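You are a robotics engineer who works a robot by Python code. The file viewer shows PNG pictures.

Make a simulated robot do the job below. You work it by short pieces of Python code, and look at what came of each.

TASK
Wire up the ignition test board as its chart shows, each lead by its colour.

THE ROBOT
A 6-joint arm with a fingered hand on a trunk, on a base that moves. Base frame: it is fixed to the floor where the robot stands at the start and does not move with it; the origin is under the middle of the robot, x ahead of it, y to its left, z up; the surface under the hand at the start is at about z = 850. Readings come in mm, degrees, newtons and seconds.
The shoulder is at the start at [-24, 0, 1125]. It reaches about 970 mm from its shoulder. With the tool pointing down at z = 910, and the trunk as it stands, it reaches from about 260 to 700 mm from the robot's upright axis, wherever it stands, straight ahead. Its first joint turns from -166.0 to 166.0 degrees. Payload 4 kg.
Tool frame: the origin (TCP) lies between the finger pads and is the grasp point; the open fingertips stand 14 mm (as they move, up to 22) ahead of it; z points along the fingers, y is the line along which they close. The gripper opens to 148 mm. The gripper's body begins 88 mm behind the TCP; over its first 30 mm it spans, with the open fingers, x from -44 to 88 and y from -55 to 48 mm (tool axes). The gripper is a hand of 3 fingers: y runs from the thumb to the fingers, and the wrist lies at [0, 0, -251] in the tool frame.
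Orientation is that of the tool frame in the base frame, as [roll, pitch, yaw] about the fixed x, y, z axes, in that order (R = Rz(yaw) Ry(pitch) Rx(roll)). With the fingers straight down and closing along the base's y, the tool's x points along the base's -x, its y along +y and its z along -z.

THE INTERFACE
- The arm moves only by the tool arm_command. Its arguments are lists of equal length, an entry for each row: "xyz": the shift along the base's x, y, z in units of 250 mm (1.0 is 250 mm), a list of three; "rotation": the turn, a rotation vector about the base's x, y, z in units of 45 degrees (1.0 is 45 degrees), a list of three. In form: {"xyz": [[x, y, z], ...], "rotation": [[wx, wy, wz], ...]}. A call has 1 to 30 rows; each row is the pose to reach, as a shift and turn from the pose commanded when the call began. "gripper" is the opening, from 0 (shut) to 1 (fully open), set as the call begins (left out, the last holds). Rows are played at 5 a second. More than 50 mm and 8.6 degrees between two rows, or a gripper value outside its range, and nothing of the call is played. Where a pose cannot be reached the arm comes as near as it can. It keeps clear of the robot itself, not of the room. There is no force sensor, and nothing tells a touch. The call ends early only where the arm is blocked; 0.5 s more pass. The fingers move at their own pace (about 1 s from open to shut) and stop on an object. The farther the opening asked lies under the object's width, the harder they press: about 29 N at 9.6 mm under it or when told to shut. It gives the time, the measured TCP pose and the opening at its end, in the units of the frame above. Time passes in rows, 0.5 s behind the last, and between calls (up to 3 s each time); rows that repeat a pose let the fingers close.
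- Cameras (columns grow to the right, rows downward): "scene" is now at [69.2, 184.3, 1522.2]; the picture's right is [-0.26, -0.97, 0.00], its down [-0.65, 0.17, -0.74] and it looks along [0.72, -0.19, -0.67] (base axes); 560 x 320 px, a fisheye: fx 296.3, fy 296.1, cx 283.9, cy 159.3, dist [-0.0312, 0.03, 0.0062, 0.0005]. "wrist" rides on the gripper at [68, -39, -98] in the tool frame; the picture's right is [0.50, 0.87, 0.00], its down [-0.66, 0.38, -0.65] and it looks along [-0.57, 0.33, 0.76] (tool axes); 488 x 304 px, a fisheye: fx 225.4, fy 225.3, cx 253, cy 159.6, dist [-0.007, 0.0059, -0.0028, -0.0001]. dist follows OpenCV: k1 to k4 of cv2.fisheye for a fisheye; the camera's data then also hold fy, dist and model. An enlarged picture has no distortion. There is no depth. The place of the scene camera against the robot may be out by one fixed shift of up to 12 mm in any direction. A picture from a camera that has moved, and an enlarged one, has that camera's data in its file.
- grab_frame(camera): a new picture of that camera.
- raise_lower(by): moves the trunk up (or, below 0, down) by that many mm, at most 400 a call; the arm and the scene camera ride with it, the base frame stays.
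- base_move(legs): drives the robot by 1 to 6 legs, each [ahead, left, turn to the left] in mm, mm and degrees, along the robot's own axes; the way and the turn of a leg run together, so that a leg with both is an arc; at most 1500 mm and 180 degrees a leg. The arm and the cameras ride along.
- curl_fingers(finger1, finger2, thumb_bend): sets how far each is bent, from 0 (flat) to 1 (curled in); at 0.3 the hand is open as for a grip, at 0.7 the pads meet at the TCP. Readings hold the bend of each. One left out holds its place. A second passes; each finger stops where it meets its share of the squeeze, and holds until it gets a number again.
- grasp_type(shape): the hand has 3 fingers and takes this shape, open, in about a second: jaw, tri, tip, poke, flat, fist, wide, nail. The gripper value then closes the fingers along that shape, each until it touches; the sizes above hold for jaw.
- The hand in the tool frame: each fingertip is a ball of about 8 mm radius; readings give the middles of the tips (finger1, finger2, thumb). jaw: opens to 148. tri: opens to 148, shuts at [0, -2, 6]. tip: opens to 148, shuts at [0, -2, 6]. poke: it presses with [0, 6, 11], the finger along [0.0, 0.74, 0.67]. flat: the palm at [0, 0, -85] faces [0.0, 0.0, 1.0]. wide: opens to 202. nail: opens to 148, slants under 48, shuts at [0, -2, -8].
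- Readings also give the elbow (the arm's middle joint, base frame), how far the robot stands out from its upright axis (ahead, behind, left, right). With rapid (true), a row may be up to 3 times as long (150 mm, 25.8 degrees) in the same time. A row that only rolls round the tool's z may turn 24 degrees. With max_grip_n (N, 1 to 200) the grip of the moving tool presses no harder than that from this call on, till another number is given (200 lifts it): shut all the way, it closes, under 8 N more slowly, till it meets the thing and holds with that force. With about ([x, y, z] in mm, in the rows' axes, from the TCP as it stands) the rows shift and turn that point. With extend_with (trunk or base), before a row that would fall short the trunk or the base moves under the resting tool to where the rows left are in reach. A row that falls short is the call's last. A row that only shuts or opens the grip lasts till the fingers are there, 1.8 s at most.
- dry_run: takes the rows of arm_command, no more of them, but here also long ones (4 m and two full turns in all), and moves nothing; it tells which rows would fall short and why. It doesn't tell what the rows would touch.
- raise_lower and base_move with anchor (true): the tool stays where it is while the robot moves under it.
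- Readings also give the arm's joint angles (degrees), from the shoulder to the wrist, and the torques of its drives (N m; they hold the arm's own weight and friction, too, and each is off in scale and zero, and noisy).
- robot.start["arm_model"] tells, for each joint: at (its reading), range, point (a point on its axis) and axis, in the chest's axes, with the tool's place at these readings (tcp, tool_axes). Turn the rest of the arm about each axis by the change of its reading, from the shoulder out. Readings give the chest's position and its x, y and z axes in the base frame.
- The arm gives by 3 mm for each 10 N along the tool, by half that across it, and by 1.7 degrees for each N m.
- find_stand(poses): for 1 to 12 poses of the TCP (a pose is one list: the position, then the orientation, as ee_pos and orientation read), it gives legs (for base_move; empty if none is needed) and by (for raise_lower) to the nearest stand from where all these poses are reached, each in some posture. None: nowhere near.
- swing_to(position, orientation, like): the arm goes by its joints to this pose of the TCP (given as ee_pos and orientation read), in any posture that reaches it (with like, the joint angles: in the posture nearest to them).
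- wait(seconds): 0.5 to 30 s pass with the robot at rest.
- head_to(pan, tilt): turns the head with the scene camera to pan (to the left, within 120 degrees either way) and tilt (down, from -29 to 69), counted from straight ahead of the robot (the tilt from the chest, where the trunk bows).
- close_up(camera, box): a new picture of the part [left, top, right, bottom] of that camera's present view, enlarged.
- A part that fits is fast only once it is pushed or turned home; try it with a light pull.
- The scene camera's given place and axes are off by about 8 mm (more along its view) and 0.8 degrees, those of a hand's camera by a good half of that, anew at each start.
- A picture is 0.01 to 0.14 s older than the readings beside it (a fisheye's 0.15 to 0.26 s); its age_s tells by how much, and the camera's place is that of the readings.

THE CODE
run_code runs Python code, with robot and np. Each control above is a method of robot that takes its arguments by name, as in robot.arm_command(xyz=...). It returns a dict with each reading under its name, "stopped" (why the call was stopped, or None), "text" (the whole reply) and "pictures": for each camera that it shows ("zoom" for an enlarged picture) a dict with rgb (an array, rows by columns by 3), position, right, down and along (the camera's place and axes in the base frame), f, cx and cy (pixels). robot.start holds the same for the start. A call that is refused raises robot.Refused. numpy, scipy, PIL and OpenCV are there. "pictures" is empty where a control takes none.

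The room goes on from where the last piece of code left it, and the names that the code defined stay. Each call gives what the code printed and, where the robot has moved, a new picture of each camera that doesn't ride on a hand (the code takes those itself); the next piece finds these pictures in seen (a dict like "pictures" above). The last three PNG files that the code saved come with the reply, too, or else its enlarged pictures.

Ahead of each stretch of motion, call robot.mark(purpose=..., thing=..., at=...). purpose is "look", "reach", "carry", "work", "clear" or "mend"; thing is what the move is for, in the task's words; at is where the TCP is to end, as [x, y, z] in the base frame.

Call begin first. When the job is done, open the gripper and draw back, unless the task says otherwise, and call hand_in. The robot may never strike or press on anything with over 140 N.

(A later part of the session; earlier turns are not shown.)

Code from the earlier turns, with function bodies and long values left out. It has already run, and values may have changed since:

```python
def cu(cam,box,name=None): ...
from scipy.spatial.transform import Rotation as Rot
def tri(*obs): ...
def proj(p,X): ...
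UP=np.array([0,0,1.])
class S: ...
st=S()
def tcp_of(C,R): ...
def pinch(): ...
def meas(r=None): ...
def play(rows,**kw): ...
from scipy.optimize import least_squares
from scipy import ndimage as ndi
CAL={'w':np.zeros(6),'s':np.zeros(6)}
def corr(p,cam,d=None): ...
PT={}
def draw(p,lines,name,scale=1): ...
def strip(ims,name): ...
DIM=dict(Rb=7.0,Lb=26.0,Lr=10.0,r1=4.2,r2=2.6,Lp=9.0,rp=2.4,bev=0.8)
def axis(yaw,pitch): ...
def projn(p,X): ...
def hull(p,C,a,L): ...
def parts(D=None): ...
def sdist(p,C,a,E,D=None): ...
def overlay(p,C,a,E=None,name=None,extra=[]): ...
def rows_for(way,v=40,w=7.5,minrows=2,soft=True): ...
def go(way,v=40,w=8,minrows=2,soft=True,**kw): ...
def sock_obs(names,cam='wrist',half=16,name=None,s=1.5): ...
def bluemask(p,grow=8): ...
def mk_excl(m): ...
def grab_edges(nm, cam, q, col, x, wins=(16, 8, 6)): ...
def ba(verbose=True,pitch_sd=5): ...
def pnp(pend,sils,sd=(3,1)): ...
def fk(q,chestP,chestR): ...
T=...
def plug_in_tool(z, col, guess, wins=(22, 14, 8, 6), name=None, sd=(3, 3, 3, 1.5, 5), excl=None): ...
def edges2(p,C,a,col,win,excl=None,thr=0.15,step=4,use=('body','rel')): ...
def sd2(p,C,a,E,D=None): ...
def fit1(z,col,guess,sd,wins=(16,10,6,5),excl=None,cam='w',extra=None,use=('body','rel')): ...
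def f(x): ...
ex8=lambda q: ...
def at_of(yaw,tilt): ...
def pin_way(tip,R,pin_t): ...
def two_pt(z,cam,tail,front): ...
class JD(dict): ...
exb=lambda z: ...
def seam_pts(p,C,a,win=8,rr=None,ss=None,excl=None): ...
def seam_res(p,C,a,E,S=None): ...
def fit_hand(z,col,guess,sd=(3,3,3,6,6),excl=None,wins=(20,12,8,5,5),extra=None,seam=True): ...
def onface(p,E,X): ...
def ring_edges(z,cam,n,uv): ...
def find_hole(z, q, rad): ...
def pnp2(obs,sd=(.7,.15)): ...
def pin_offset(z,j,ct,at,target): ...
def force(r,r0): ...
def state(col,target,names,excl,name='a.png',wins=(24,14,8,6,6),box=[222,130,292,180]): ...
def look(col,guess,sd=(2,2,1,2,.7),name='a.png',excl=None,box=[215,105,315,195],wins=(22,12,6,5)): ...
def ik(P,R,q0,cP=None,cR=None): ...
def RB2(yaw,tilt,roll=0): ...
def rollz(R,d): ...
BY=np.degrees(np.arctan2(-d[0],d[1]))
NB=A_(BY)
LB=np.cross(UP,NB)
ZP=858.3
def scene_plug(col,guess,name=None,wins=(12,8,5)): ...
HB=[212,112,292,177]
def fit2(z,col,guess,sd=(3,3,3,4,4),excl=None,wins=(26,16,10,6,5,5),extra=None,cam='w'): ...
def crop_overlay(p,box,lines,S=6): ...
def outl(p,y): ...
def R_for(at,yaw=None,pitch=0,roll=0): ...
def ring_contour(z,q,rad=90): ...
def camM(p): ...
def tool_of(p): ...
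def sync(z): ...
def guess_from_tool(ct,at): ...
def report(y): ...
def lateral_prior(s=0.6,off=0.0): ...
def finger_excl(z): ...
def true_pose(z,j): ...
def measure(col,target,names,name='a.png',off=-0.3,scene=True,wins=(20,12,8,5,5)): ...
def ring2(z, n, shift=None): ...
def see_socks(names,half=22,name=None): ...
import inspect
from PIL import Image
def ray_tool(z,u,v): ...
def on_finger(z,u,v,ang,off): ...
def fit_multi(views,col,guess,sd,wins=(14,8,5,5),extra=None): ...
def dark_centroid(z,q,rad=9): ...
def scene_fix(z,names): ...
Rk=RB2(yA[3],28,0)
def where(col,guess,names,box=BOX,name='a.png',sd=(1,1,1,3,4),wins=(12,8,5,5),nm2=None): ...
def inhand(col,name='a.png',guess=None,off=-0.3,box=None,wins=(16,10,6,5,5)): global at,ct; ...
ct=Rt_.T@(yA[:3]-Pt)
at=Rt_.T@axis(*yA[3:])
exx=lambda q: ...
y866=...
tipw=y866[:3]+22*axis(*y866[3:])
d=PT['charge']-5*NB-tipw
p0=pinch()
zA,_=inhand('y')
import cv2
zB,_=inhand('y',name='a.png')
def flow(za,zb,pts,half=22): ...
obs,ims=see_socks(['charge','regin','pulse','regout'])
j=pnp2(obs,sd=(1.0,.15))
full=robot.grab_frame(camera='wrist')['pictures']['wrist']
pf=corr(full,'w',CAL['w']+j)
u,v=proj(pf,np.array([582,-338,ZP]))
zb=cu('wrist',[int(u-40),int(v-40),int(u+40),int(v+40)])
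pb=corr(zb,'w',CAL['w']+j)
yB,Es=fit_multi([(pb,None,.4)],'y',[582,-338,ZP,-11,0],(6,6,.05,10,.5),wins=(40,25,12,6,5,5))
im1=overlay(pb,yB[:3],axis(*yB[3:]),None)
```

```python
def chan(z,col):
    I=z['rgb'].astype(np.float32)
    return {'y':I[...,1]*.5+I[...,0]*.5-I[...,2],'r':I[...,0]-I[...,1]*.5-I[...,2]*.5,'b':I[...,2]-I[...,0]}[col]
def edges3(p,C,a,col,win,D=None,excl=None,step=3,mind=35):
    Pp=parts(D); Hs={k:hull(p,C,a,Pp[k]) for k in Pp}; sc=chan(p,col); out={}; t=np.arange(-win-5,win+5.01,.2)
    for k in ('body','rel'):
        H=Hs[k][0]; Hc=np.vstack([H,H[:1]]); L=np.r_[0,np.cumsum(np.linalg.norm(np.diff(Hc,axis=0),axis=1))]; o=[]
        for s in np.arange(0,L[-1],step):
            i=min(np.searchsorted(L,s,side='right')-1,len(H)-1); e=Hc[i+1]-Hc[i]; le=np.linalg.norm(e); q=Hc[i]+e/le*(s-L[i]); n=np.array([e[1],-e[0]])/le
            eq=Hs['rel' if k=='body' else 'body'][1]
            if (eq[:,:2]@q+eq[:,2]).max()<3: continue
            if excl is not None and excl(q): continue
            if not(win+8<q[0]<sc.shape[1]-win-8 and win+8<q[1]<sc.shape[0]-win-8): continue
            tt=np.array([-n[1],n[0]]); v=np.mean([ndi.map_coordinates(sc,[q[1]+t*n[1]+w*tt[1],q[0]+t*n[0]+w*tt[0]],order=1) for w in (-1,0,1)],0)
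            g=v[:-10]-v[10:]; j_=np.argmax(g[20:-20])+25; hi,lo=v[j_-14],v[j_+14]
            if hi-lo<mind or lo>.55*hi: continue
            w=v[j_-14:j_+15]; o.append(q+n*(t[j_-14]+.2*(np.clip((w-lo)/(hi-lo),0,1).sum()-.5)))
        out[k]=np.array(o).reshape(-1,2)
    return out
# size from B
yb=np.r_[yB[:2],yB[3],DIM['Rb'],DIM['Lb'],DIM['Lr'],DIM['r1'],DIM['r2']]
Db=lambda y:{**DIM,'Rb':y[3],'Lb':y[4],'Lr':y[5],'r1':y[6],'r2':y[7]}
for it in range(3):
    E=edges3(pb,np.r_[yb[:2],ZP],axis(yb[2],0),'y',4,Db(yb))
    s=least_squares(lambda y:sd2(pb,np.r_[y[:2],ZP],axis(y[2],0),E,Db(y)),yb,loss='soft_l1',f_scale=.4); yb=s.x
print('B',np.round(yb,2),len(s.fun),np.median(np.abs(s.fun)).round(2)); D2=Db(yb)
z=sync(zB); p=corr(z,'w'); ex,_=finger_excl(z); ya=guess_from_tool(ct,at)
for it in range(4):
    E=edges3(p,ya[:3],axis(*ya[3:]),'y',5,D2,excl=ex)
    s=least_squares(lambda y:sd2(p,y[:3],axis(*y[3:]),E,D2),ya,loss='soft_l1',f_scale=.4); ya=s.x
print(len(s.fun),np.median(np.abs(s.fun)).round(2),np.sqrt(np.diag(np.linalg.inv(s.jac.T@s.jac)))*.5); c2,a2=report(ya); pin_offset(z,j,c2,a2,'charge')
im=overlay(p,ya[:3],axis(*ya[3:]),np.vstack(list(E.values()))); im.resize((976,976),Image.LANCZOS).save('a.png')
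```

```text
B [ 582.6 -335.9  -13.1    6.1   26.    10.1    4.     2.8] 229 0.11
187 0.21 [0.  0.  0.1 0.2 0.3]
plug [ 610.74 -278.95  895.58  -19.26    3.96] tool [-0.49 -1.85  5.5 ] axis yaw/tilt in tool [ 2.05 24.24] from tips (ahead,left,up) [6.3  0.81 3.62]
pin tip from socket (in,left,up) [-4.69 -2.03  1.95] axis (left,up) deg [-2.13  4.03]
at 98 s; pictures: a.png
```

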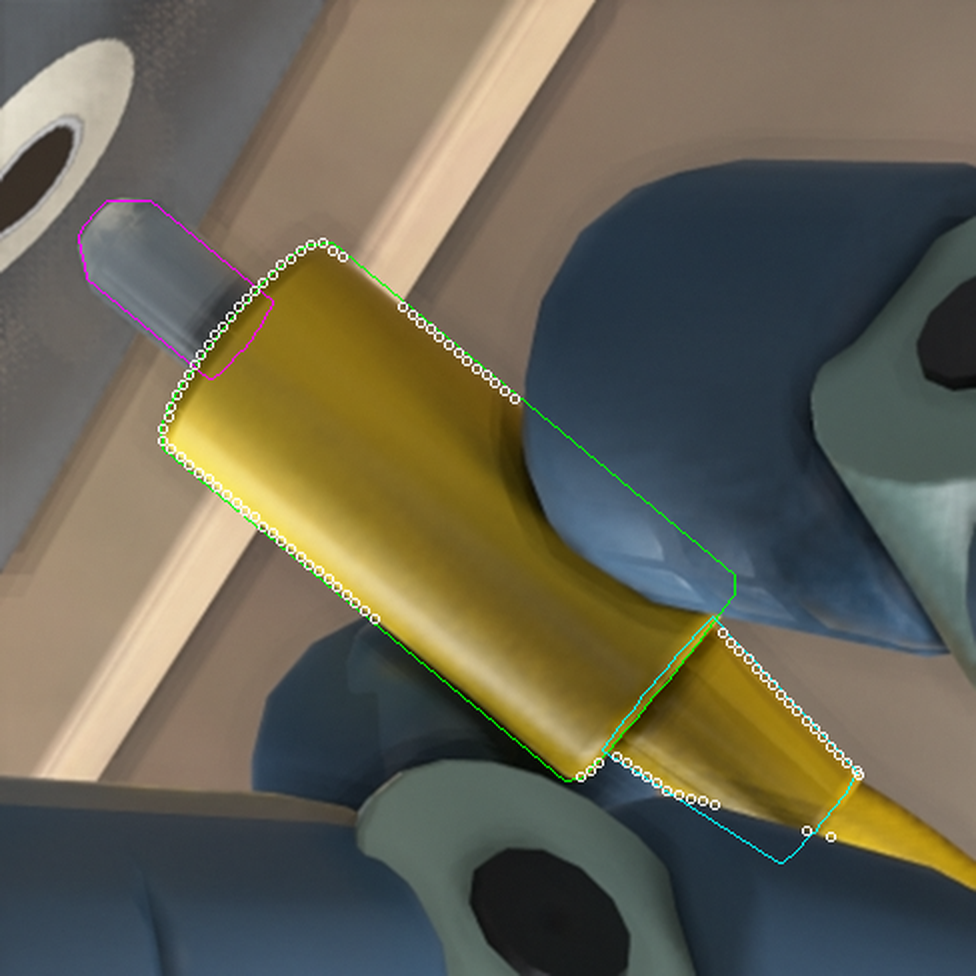

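```python
DIM.update(Rb=6.08,Lb=26.0,Lr=10.05,r1=4.0,r2=2.8)
def meas2(col,target,names,name='a.png',wins=(14,8,5,4,4),box=None,show=True,latsd=.5):
    global ct,at
    z=sync(cu('wrist',box or HB)); p=corr(z,'w'); ex,_=finger_excl(z); y=guess_from_tool(ct,at); y0=y.copy(); lp=lateral_prior(latsd,-0.5)
    for win in wins:
        E=edges3(p,y[:3],axis(*y[3:]),col,win,None,excl=ex)
        s=least_squares(lambda y:np.r_[sd2(p,y[:3],axis(*y[3:]),E)*.5,lp(y),(y-y0)/np.array([4,4,4,4,3])],y,loss='soft_l1',f_scale=.3); y=s.x
    n=sum(len(e) for e in E.values()); print('fit',n,np.median(np.abs(s.fun[:n])*2).round(2)); ct,at=report(y)
    o=ang=None; L=[overlay(p,y[:3],axis(*y[3:]),np.vstack(list(E.values())))]
    if target:
        obs,ims=see_socks(names); j=pnp2(obs,sd=(1.2,.15)) if obs else np.zeros(6); st.j=j
        o,ang=pin_offset(z,j,ct,at,target); Pt,Rt_=true_pose(z,j); st.Pt,st.Rt=Pt,Rt_
        with np.printoptions(precision=2): print('true-cmd (in,left,up)',np.array([NB,LB,UP])@(Pt-st.P))
        u,v=proj(corr(robot.grab_frame(camera='wrist')['pictures']['wrist'],'w',CAL['w']+j),PT[target])
        zz=cu('wrist',[int(u-25),int(v-30),int(u+40),int(v+35)]); st.zz=zz; L.append(Image.fromarray(zz['rgb']))
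    if show: strip(L,name)
    st.z=z; return o,ang
def aim(o,ang,depth,gain_ang=1.0,dlat=(0,0)):
    # pose that puts the pin tip at given depth on the socket's axis
    pin_t=ct+22*at; tip=st.P+st.R@pin_t
    dR=Rot.from_rotvec(-UP*ang[0]*gain_ang+LB*ang[1]*gain_ang,degrees=True).as_matrix()
    return pin_way(tip+NB*(depth-o[0])+LB*(dlat[0]-o[1])+UP*(dlat[1]-o[2]),dR@st.R,pin_t)
o,ang=meas2('y','charge',['charge','regin'],show=False)
robot.mark(purpose='work',thing='yellow lead plug into MAGNETO CHARGE',at=list(map(float,st.P+NB*13.7)))
w=aim(o,ang,-1.2); print(ik(tcp_of(*w),w[1],st.r['joint angles']))
r=go([w],v=5,w=2)
o,ang=meas2('y','charge',['charge','regin'])
```

```text
fit 184 0.4
plug [ 610.61 -279.17  895.96  -19.9     4.91] tool [-0.24 -1.99  5.13] axis yaw/tilt in tool [ 2.69 23.29] from tips (ahead,left,up) [6.34 0.63 3.9 ]
seen [('charge', 58), ('regin', 41)]
pose error [-0.04 -0.15  1.13  0.06  0.   -0.02] rms 0.27
pin tip from socket (in,left,up) [-4.76 -2.47  2.63] axis (left,up) deg [-2.77  4.95]
true-cmd (in,left,up) [ 1.16  0.13 -1.06]
(array([ 25.3,  43.8,   0. ,  81.4,  16.8,  26.1, 156.2]), 0.0)
t 99.0 rows 6 pinch cmd [ 605.6 -276.5  890.8] meas-cmd [ 0.9 -0.1 -0.2] rot err [0.1 0.1 0.1] tips [[12.1, 5.5, 6.0], [-11.9, 5.3, 6.4], [0.7, 20.4, -20.5]] [0.67, 0.67, 0.91]
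fit 188 0.43
plug [ 614.8  -277.48  895.28  -16.85    0.04] tool [-0.29 -2.    5.17] axis yaw/tilt in tool [ 2.7  23.08] from tips (ahead,left,up) [6.38 0.67 3.85]
seen [('charge', 49), ('regin', 55)]
pose error [ 0.94 -0.24 -0.26  0.07 -0.22  0.09] rms 0.33
pin tip from socket (in,left,up) [-1.52  0.36  1.02] axis (left,up) deg [0.07 0.16]
true-cmd (in,left,up) [ 0.81  0.39 -0.07]
at 99 s; pictures: scene, a.png
```

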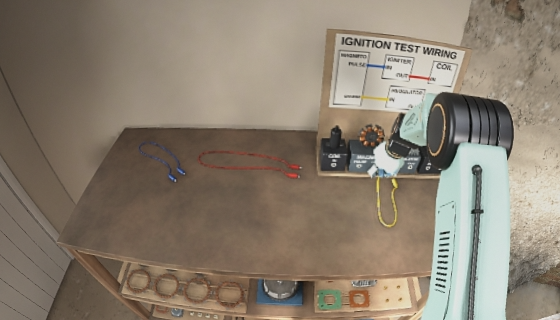

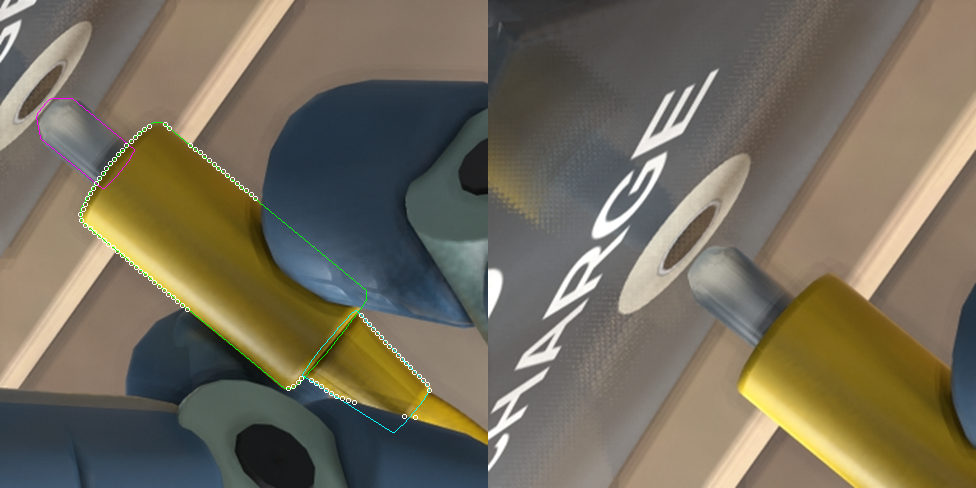

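```python
PTS=[(160,125),(85,218),(295,388),(428,390),(290,120),(135,380)]
def step(d,col,target,names,**kw):
    z0=st.z; r0=st.r
    r=go([(pinch()+NB*d[0]+LB*d[1]+UP*d[2],st.R)],v=5,minrows=1)
    o,ang=meas2(col,target,names,**kw)
    with np.printoptions(precision=1): print('flow px',flow(z0,st.z,PTS).ravel(),'force',force(r,r0))
    return o,ang
o,ang=step((2.0,-.7,-.8),'y','charge',['charge','regin'])
```

```text
t 99.5 rows 2 pinch cmd [ 607.3 -277.7  890. ] meas-cmd [ 0.5  0.3 -0.1] rot err [0.2 0.1 0.1] tips [[12.1, 5.5, 6.0], [-11.9, 5.3, 6.4], [0.7, 20.4, -20.5]] [0.67, 0.67, 0.9]
fit 180 0.44
plug [ 616.08 -280.43  894.08  -16.82   -0.02] tool [-0.26 -2.01  5.13] axis yaw/tilt in tool [ 2.65 23.08] from tips (ahead,left,up) [6.37 0.64 3.89]
seen [('charge', 51), ('regin', 33)]
pose error [ 0.46  1.99  0.87  0.03 -0.14  0.05] rms 0.45
pin tip from socket (in,left,up) [-0.73  0.21  0.01] axis (left,up) deg [0.19 0.05]
true-cmd (in,left,up) [-0.39  0.93 -0.27]
flow px [ 2.9  0.7  0.4  0.4  0.4 -0.7  7.1 -6.9  0.  -0.6  0.9 -8. ] force [-0.8  0.6  1.2]
at 99 s; pictures: scene, a.png
```

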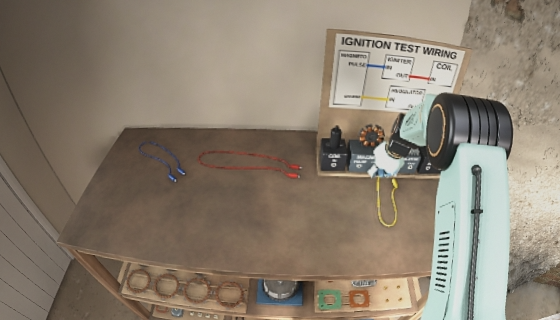

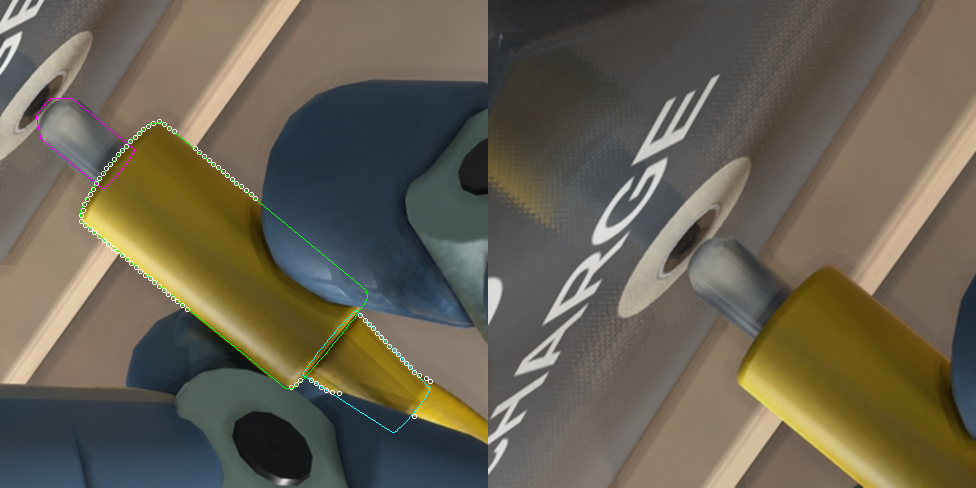

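```python
z0=st.z
o,ang=meas2('y','charge',['charge','regin'])
print({k:v for k,v in st.z.items() if k!='rgb'})
rr=robot.grab_frame(camera='wrist'); print({k:v for k,v in rr.items() if k!='pictures'})
```

```text
fit 181 0.41
plug [ 616.12 -280.38  894.    -16.92    0.15] tool [-0.31 -2.01  5.21] axis yaw/tilt in tool [ 2.76 22.91] from tips (ahead,left,up) [6.41 0.7  3.79]
seen [('charge', 51), ('regin', 33)]
pose error [ 0.45  2.    0.87  0.03 -0.14  0.06] rms 0.45
pin tip from socket (in,left,up) [-0.7   0.23 -0.01] axis (left,up) deg [0.08 0.22]
true-cmd (in,left,up) [-0.39  0.93 -0.27]
{'position': array([ 592.9, -344.9, 1003.2]), 'right': array([-0.9, -0.3, -0.3]), 'down': array([-0.4,  0.8,  0.5]), 'along': array([ 0.1,  0.6, -0.8]), 'f': 1339.4, 'cx': 250.0, 'cy': 336.9, 'age_s': 0.243}
{'stopped': None, 'text': 'taken', 'taken': ''}
at 99 s; pictures: a.png
```

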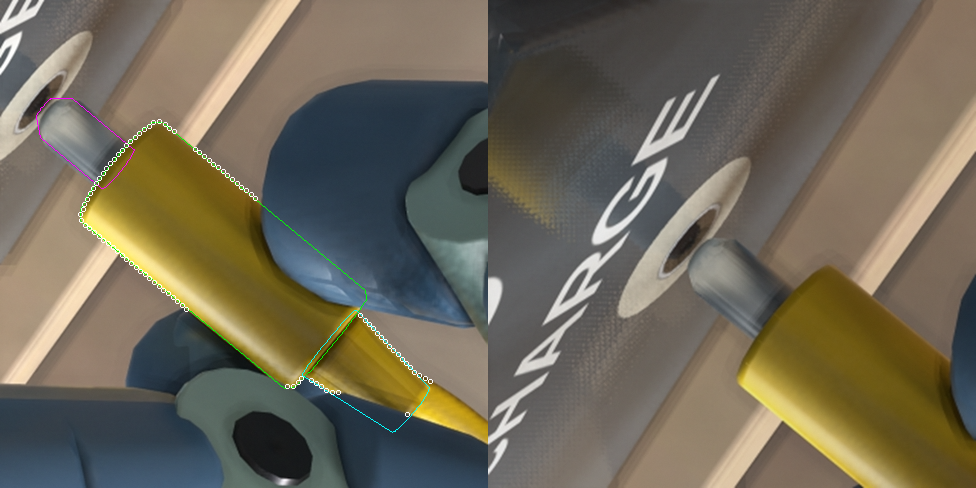

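```python
st.r=robot.wait(seconds=0.5); print(st.r['time'],st.r['fingertips'],st.r['bend'],meas()[0]-pinch())
o,ang=meas2('y','charge',['charge','regin'])
```

```text
100.0 [[12.1, 5.5, 6.0], [-11.9, 5.3, 6.4], [0.7, 20.4, -20.5]] [0.67, 0.67, 0.9] [0.6 0.4 0.1]
fit 179 0.37
plug [ 616.   -280.39  894.34  -16.81   -0.13] tool [-0.22 -2.    5.05] axis yaw/tilt in tool [ 2.64 23.22] from tips (ahead,left,up) [6.33 0.6  3.98]
seen [('charge', 46), ('regin', 52)]
pose error [-0.09  0.77  0.97  0.04 -0.14  0.06] rms 0.3
pin tip from socket (in,left,up) [ 0.4  -0.19 -0.24] axis (left,up) deg [ 0.19 -0.06]
true-cmd (in,left,up) [ 0.78  0.56 -0.55]
at 100 s; pictures: scene, a.png
```

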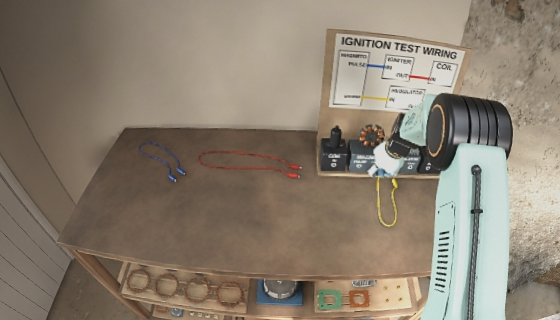

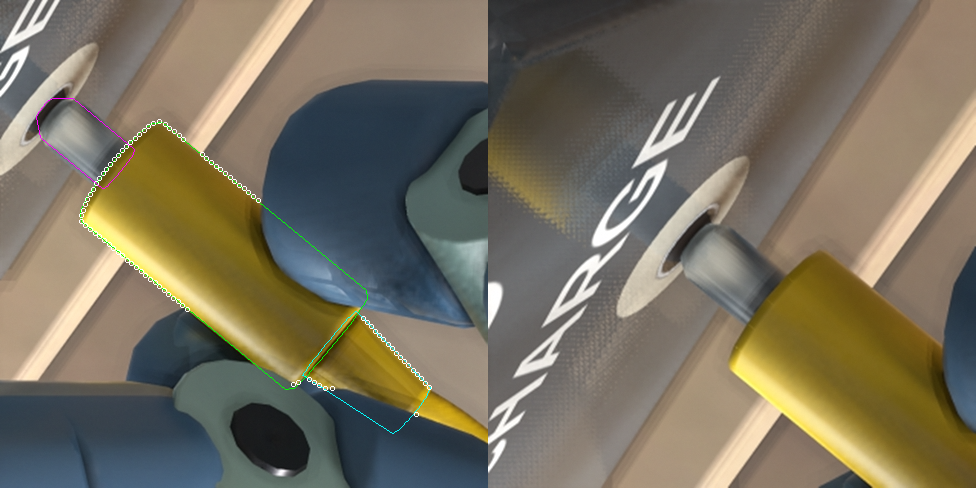

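```python
def mouth(target,name='b.png',half=13,yy=None):
    pf=corr(robot.grab_frame(camera='wrist')['pictures']['wrist'],'w',CAL['w']+st.j); u,v=proj(pf,PT[target])
    zz=cu('wrist',[int(u-half+3),int(v-half+3),int(u+half+3),int(v+half+3)]); p=corr(zz,'w',CAL['w']+st.j)
    th=np.linspace(0,2*np.pi,60); circ=lambda r,c=np.zeros(3):projn(p,[PT[target]+c+r*(np.cos(t)*LB+np.sin(t)*UP) for t in th])
    im=Image.fromarray(np.clip((zz['rgb']/255.)**.75*255,0,255).astype(np.uint8))
    strip([im,draw(zz,[(circ(3.05),'lime'),(circ(2.4),'magenta'),(circ(8.1,.38*NB),'cyan')],None)],name); return zz,p
zz,p=mouth('charge')
d=PT['charge']-p['position']; print(np.array([NB,LB,UP])@d/np.linalg.norm(d),np.linalg.norm(d),p['f']/np.linalg.norm(d))
```

```text
[ 0.2  0.5 -0.8] 130.04344391844222 13.99916785610308
at 100 s; pictures: b.png
```

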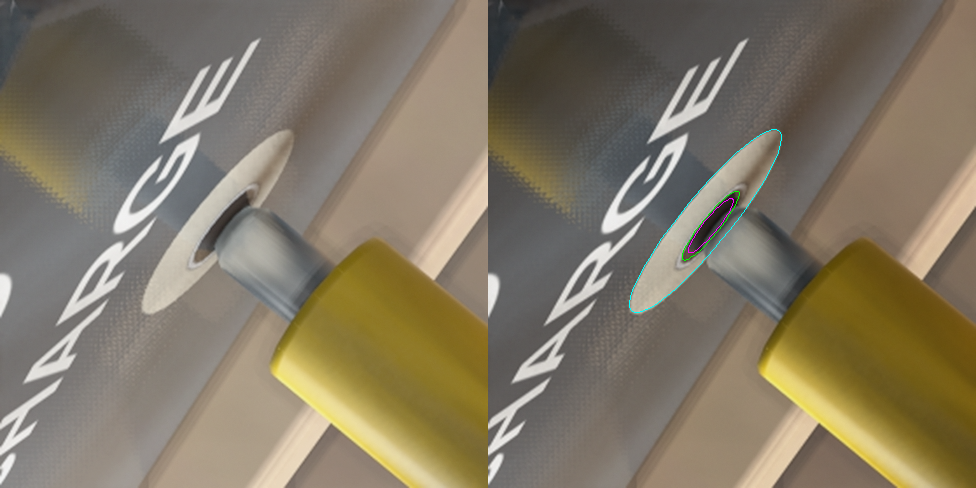

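```python
def crop(z,b=(10,60,170,220),k=3,g=.8): return Image.fromarray(np.clip((z['rgb']/255.)**g*255,0,255).astype(np.uint8)).crop(b).resize(((b[2]-b[0])*k,(b[3]-b[1])*k),Image.BICUBIC)
strip([crop(zB),crop(z0),crop(st.z)],'a.png')
```

```text
at 100 s; pictures: a.png
```

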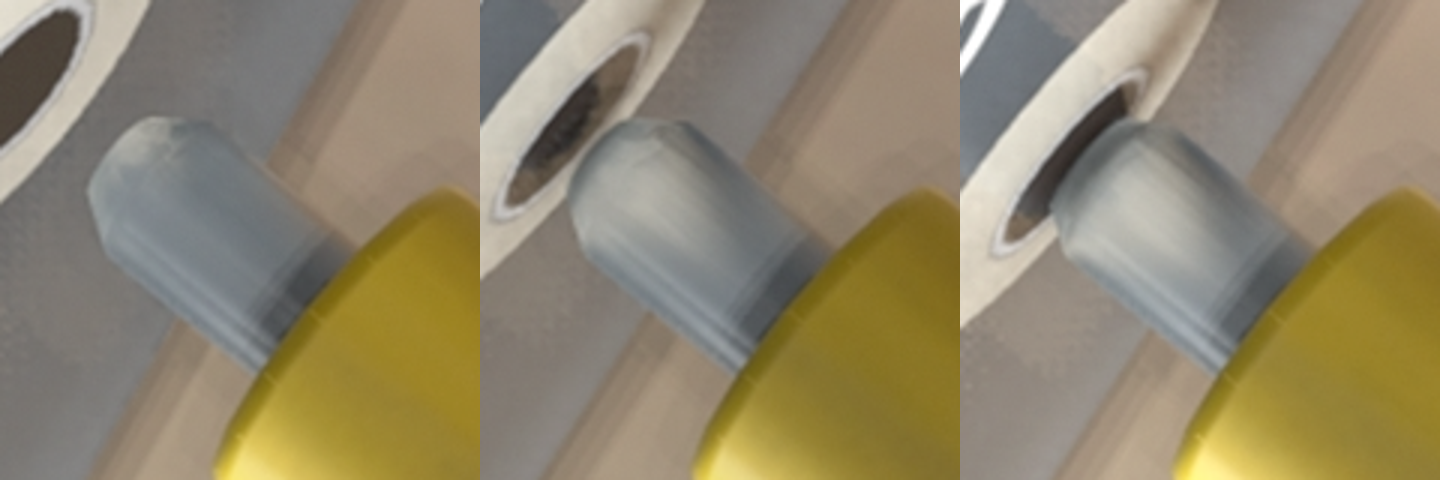

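```python
def step(d,col,target,names,hold=2,**kw):
    z0=st.z; r0=st.r; P=st.P+NB*d[0]+LB*d[1]+UP*d[2]; n=max(1,int(np.ceil(np.linalg.norm(d)/1.6)))
    r=play([(st.P+(P-st.P)*(i+1)/n,st.R) for i in range(n)]+[(P,st.R)]*hold)
    o,ang=meas2(col,target,names,show=False,**kw)
    with np.printoptions(precision=1): print('force',force(r,r0))
    strip([Image.fromarray(z0['rgb']),Image.fromarray(st.z['rgb']),crop(st.z)],'a.png')
    return o,ang
rF=st.r
o,ang=step((1.5,0,0),'y','charge',['charge','regin'])
```

```text
t 100.8 rows 3 pinch cmd [ 608.7 -278.2  890. ] meas-cmd [ 0.9 -0.6  0.2] rot err [0.1 0.1 0.1] tips [[12.1, 5.5, 6.0], [-10.7, 5.0, 6.0], [0.7, 20.4, -20.5]] [0.67, 0.68, 0.9]
fit 165 0.32
plug [ 616.86 -280.14  895.5   -18.36    2.32] tool [ 0.29 -2.32  3.75] axis yaw/tilt in tool [ 4.14 20.75] from tips (ahead,left,up) [6.24 0.84 4.79]
seen [('charge', 45), ('regin', 52)]
pose error [ 0.62  0.19  0.1   0.01 -0.15  0.  ] rms 0.37
pin tip from socket (in,left,up) [ 0.96 -1.47  2.12] axis (left,up) deg [-1.32  2.42]
true-cmd (in,left,up) [ 0.06  0.4  -0.47]
force [ 0.4  0.7 -0.1]
at 101 s; pictures: scene, a.png
```

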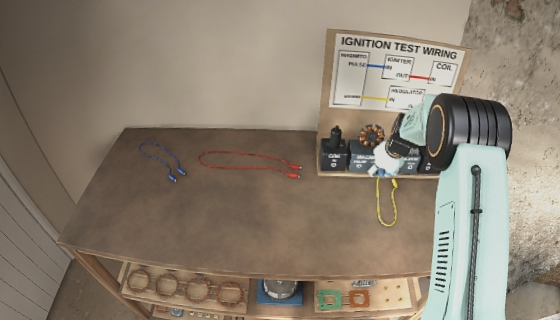

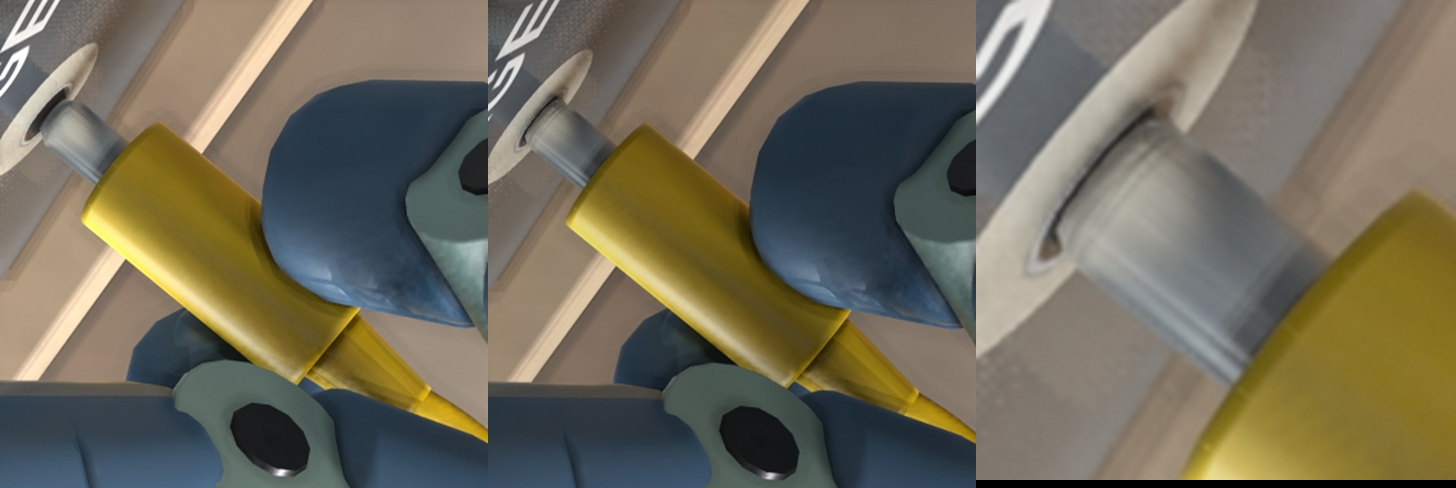

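```python
o,ang=step((1.5,0,0),'y','charge',['charge','regin'])
```

```text
t 101.5 rows 3 pinch cmd [ 610.2 -278.6  890. ] meas-cmd [-0.2  0.1  0.7] rot err [0.2 0.  0.1] tips [[12.1, 5.5, 6.0], [-10.7, 5.0, 6.0], [0.7, 20.4, -20.5]] [0.67, 0.68, 0.9]
fit 160 0.27
plug [ 616.8  -280.99  894.7   -18.33    2.18] tool [ 0.24 -1.8   3.62] axis yaw/tilt in tool [ 4.14 20.77] from tips (ahead,left,up) [5.7  0.85 4.73]
seen [('charge', 19), ('regin', 56)]
pose error [-0.26  0.9  -0.36 -0.06 -0.28 -0.02] rms 0.81
pin tip from socket (in,left,up) [ 1.52 -1.39  2.45] axis (left,up) deg [-1.31  2.33]
true-cmd (in,left,up) [-0.34  0.44 -0.01]
force [ 2.5 -0.5 -0.3]
at 101 s; pictures: scene, a.png
```

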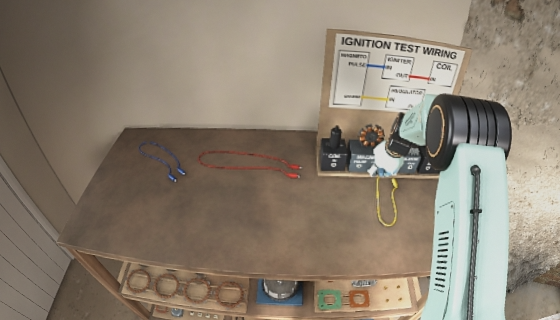

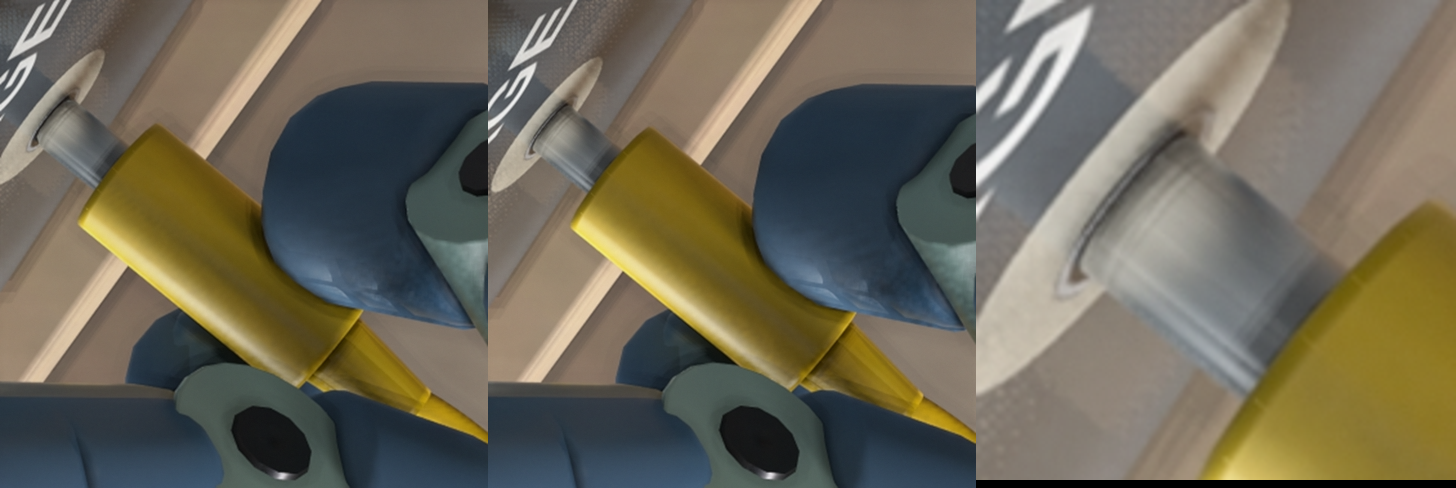

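```python
z0=st.z; r0=st.r
st.r=robot.curl_fingers(thumb_bend=.865); print(st.r['time'],st.r['fingertips'],st.r['bend'],force(st.r,rF))
o,ang=meas2('y','charge',['charge','regin'],show=False)
strip([Image.fromarray(z0['rgb']),Image.fromarray(st.z['rgb']),crop(st.z)],'a.png')
zf=cu('wrist',[190,85,330,225],'b.png')
```

```text
102.3 [[11.2, 6.9, 5.8], [-10.5, 6.9, 7.1], [0.1, 17.6, -15.1]] [0.67, 0.67, 0.91] [-0.5  0.6  0.7]
fit 113 0.15
plug [ 616.93 -280.61  895.46  -17.38    2.36] tool [ 0.53 -0.33  3.25] axis yaw/tilt in tool [ 3.16 20.8 ] from tips (ahead,left,up) [5.63 0.1  5.56]
seen [('charge', 17), ('regin', 54)]
pose error [ 0.46  0.19 -0.17 -0.09 -0.19 -0.03] rms 1.07
pin tip from socket (in,left,up) [ 1.21 -1.37  2.48] axis (left,up) deg [-0.29  2.44]
true-cmd (in,left,up) [0.81 0.43 0.21]
at 102 s; pictures: scene, a.png, b.png
```

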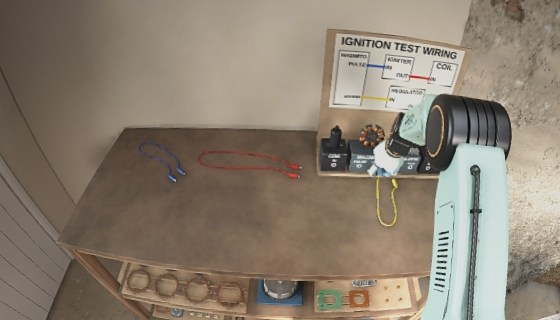

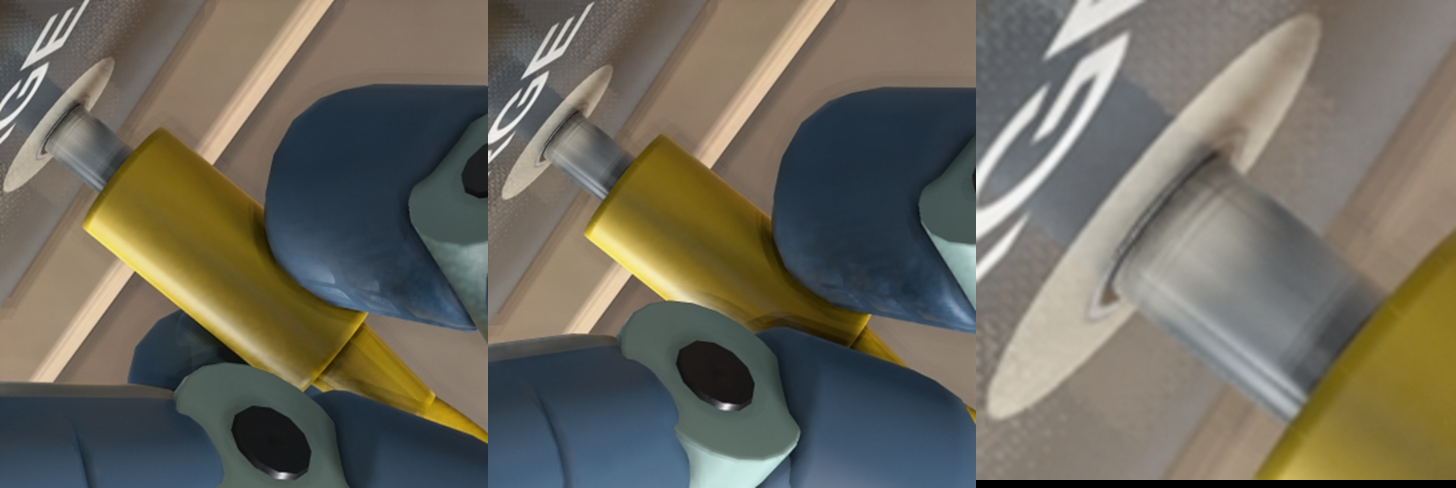

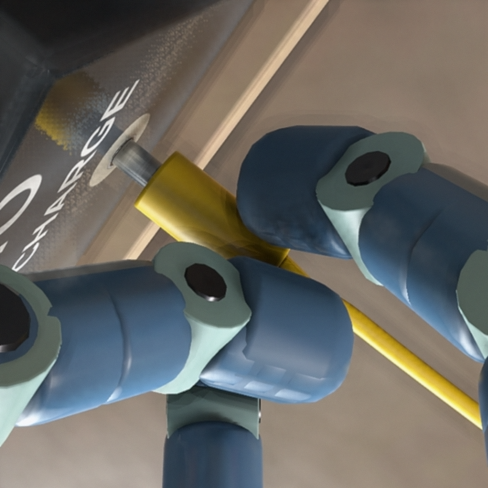

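```python
def look3(z0=None,name='a.png'):
    z=sync(cu('wrist',HB)); zf=cu('wrist',[190,85,330,225]); L=([Image.fromarray(z0['rgb'])] if z0 else [])+[Image.fromarray(z['rgb']),Image.fromarray(zf['rgb'])]; strip(L,name); st.z=z; return z
def curl(**kw):
    st.r=robot.curl_fingers(**kw); print(st.r['time'],st.r['fingertips'],st.r['bend'],'force',force(st.r,rF)); return st.r
z0=st.z
curl(thumb_bend=.848); look3(z0)
```

```text
103.3 [[10.4, 5.9, 7.4], [-12.3, 4.4, 5.1], [0.0, 16.0, -16.1]] [0.67, 0.67, 0.9] force [2.4 0.6 0. ]
at 103 s; pictures: scene, a.png
```

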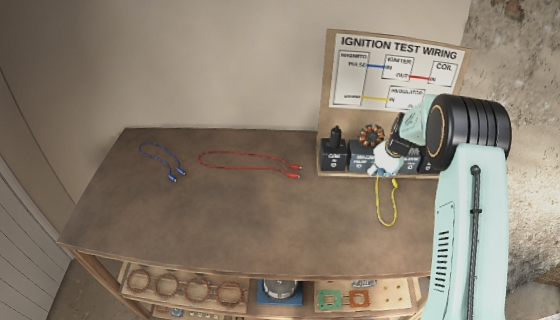

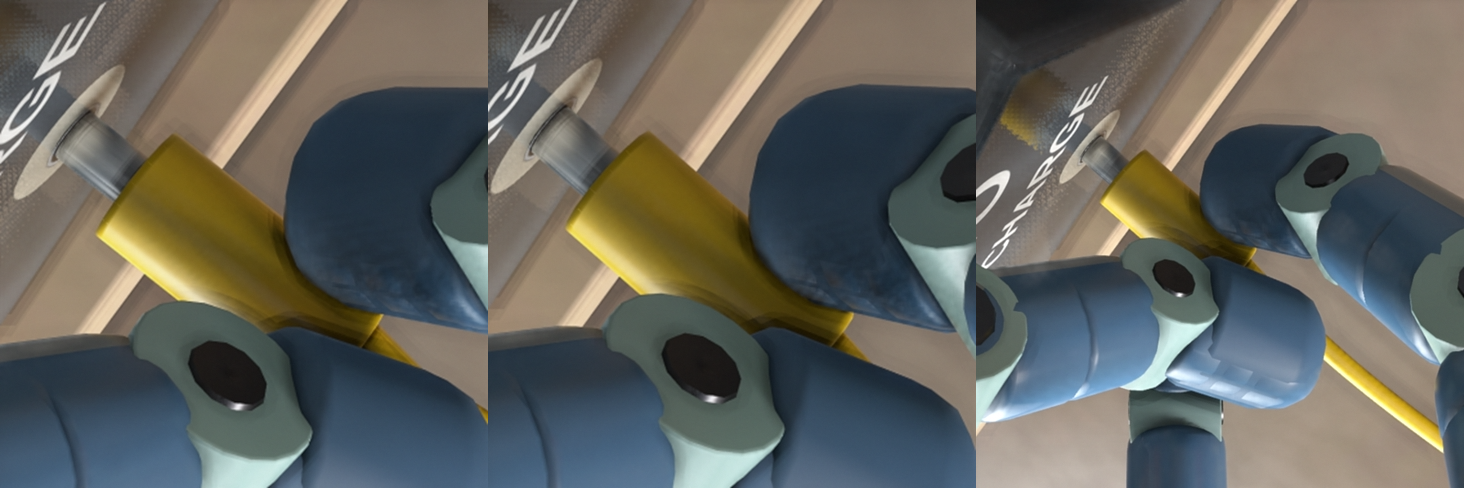

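```python
def push(d,hold=2,show=True,rate=1.6):
    z0=st.z; P=st.P+NB*d[0]+LB*d[1]+UP*d[2]; n=max(1,int(np.ceil(np.linalg.norm(d)/rate)))
    r=play([(st.P+(P-st.P)*(i+1)/n,st.R) for i in range(n)]+[(P,st.R)]*hold)
    c,_=meas(); print('force',force(r,rF),'lag (in,left,up)',np.array([NB,LB,UP])@(c-pinch()))
    if show: look3(z0)
curl(finger1=.692,finger2=.692)
push((2,0,0))
```

```text
104.1 [[13.6, 5.9, 6.8], [-10.2, 7.4, 9.2], [0.1, 16.6, -19.0]] [0.67, 0.67, 0.86] force [ 1.7  0.4 -0.3]
t 105.0 rows 4 pinch cmd [ 612.1 -279.2  890. ] meas-cmd [-1.9 -1.5  0.4] rot err [0.2 0.2 0.1] tips [[11.6, 4.6, 7.3], [-10.2, 7.4, 9.2], [0.1, 16.6, -19.0]] [0.67, 0.66, 0.88]
force [ 4.2  0.8 -0.1] lag (in,left,up) [-1.4 -2.   0.4]
at 105 s; pictures: scene, a.png
```

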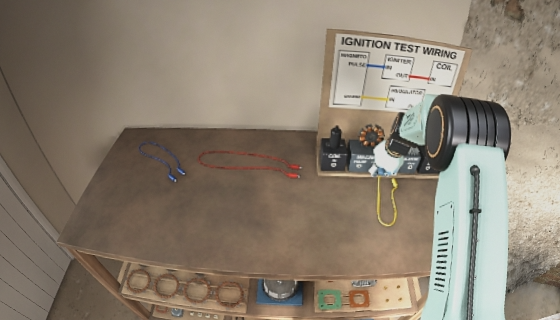

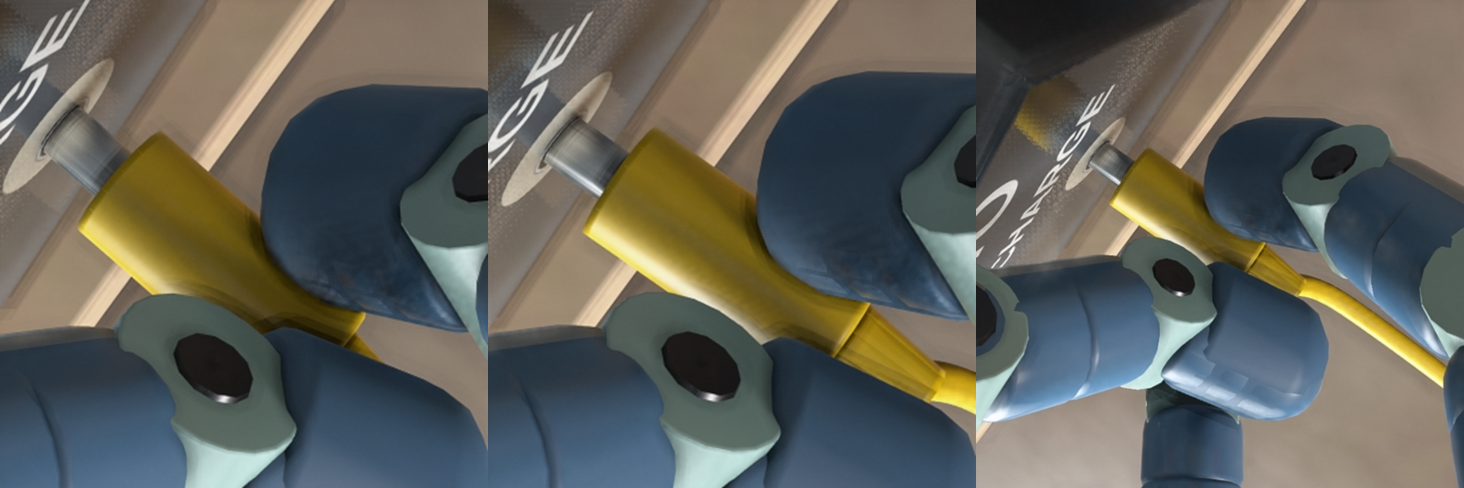

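```python
z=st.z; obs,ims=see_socks(['regin','charge']); j=pnp2(obs,sd=(1.2,.15)); st.j=j
pw=corr(z,'w',CAL['w']+j); Pt,Rt_=true_pose(z,j); print('true-cmd',np.array([NB,LB,UP])@(Pt-st.P))
ex=exb(z)
def fit_pinned(pw,col,target,ex,g=(1.5,0,0,0,0),wins=(30,20,12,8,5,4),lat=.4):
    x=np.array(g,float)
    def pose(x):
        a=axis(BY+x[3],x[4]); return PT[target]+LB*x[1]+UP*x[2]+a*(x[0]-22),a
    for win in wins:
        E=edges3(pw,*pose(x),col,win,None,excl=ex)
        s=least_squares(lambda x:np.r_[sd2(pw,*pose(x),E)*.5,x[1]/lat,x[2]/lat,x[3]/20,x[4]/20],x,loss='soft_l1',f_scale=.4); x=s.x
    n=sum(len(e) for e in E.values()); 
    with np.printoptions(precision=2): print('depth,left,up,yaw,pitch',x,'sd',np.sqrt(np.diag(np.linalg.inv(s.jac.T@s.jac))),n,np.median(np.abs(s.fun[:n])*2).round(2))
    return x,pose(x),E
x,(C,a),E=fit_pinned(pw,'y','charge',ex,g=(1.5,0,0,6,-5))
W=Pt+np.array(st.r['fingertips'])@Rt_.T; l=np.cross(UP,a); l/=np.linalg.norm(l); print((W-C)@np.c_[a,l,np.cross(a,l)])
overlay(pw,C,a,np.vstack(list(E.values()))).resize((976,976),Image.LANCZOS).save('a.png')
zs=cu('scene',[360,150,410,195],'b.png')
```

```text
seen [('regin', 54), ('charge', 6)]
pose error [ 0.2   1.1   1.06 -0.05 -0.29  0.15] rms 4.51
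true-cmd [-0.3  0.1 -1. ]
depth,left,up,yaw,pitch [ 2.79 -0.77  0.12  2.45  4.06] sd [0.07 0.25 0.38 0.52 0.88] 143 0.27
[[ -4.  -11.   -3.9]
 [ -6.1  10.8  -6.4]
 [-23.9   0.2  17.2]]
at 105 s; pictures: a.png, b.png
```

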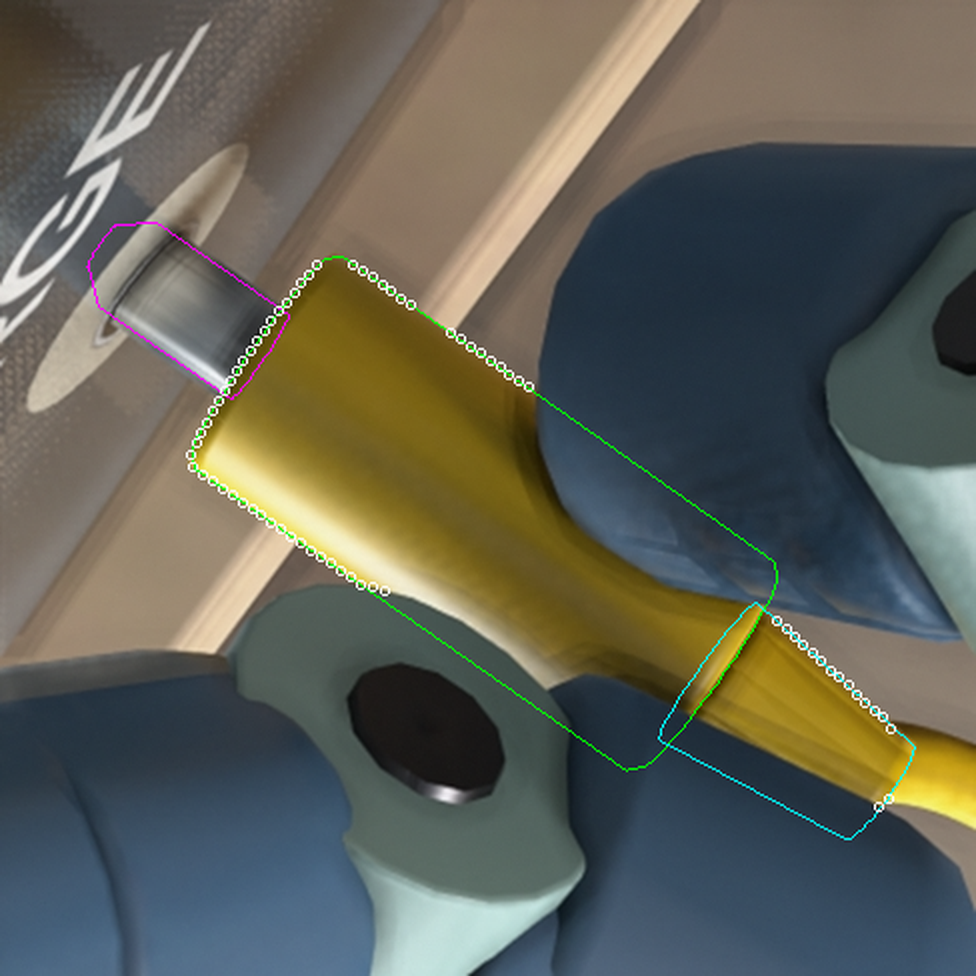

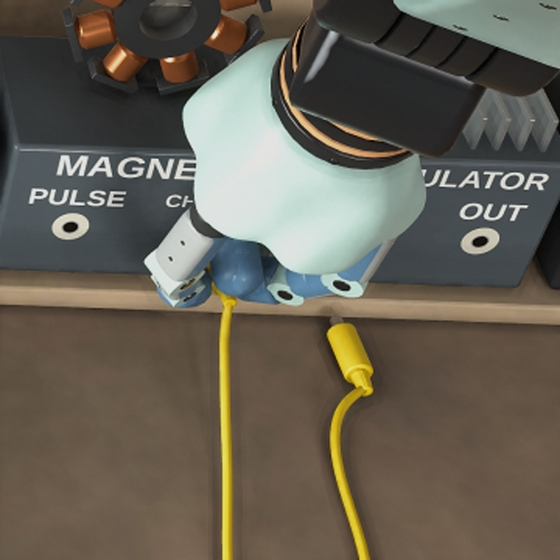

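```python
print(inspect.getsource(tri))
ps=scene_fix(zs,['pulse','regout'])
crop_overlay(ps,(180,250,290,340),outl(ps,np.r_[C,BY+x[3],x[4]]),8).save('a.png')
T=tri([(pw,448.5,389),(ps,230.5,301.5)]); print(T)
```

```text
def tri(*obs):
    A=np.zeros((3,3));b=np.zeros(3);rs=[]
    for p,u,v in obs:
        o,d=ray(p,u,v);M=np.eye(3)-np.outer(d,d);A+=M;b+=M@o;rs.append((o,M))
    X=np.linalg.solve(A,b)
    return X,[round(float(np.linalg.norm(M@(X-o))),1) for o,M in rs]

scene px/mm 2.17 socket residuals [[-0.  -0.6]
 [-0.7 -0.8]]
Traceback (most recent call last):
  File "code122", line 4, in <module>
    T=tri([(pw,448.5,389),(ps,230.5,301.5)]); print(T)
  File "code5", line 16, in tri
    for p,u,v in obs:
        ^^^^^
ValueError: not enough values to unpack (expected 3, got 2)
at 105 s; pictures: a.png
```

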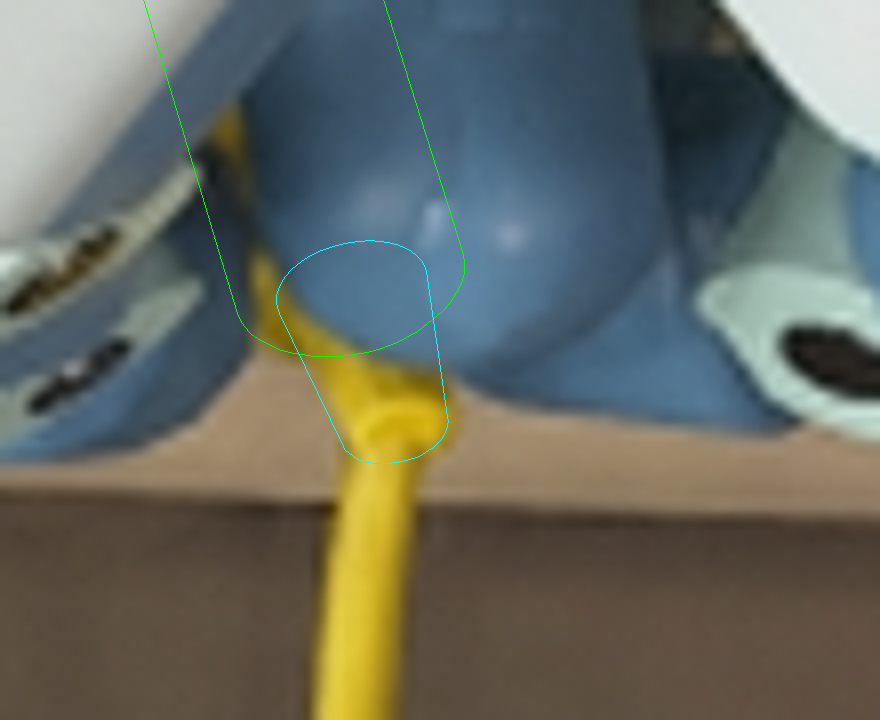

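```python
def pinned(col,target,names,g,name='a.png',z0=None):
    z=sync(cu('wrist',HB)); st.z=z; obs,ims=see_socks([n for n in names]); obs=[o for o in obs if len(o[3])>25]
    j=pnp2(obs,sd=(1.0,.12)) if obs else np.zeros(6); st.j=j
    pw=corr(z,'w',CAL['w']+j); Pt,Rt_=true_pose(z,j); print('true-cmd',np.array([NB,LB,UP])@(Pt-st.P))
    x,(C,a),E=fit_pinned(pw,col,target,exb(z) if col!='b' else finger_excl(z)[0],g=g)
    W=Pt+np.array(st.r['fingertips'])@Rt_.T; l=np.cross(UP,a); l/=np.linalg.norm(l); print('tips from plug',((W-C)@np.c_[a,l,np.cross(a,l)]).round(1).tolist())
    zf=cu('wrist',[190,85,330,225])
    strip(([Image.fromarray(z0['rgb'])] if z0 else [])+[overlay(pw,C,a,None),Image.fromarray(zf['rgb'])],name); return x
z0=st.z
push((2,.7,1.0),show=False)
x=pinned('y','charge',['regin','charge'],x,z0=z0)
```

```text
t 105.9 rows 4 pinch cmd [ 614.2 -279.1  891. ] meas-cmd [-1.5 -0.4 -0.8] rot err [ 0.2  0.2 -0. ] tips [[12.7, 5.4, 7.6], [-9.5, 7.5, 9.6], [0.1, 16.6, -19.0]] [0.67, 0.66, 0.85]
force [4.1 1.  0.6] lag (in,left,up) [-1.4 -0.8 -0.8]
seen [('regin', 48), ('charge', 20)]
pose error [ 0.51  1.28  1.37  0.01 -0.06  0.06] rms 0.23
true-cmd [-1.4 -0.2 -1.4]
depth,left,up,yaw,pitch [ 3.06 -0.78  0.06  1.94  3.24] sd [0.08 0.22 0.33 0.54 0.96] 173 0.27
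tips from plug [[-3.7, -12.0, -4.2], [-5.4, 10.2, -6.7], [-23.4, 0.2, 17.2]]
at 106 s; pictures: scene, a.png
```

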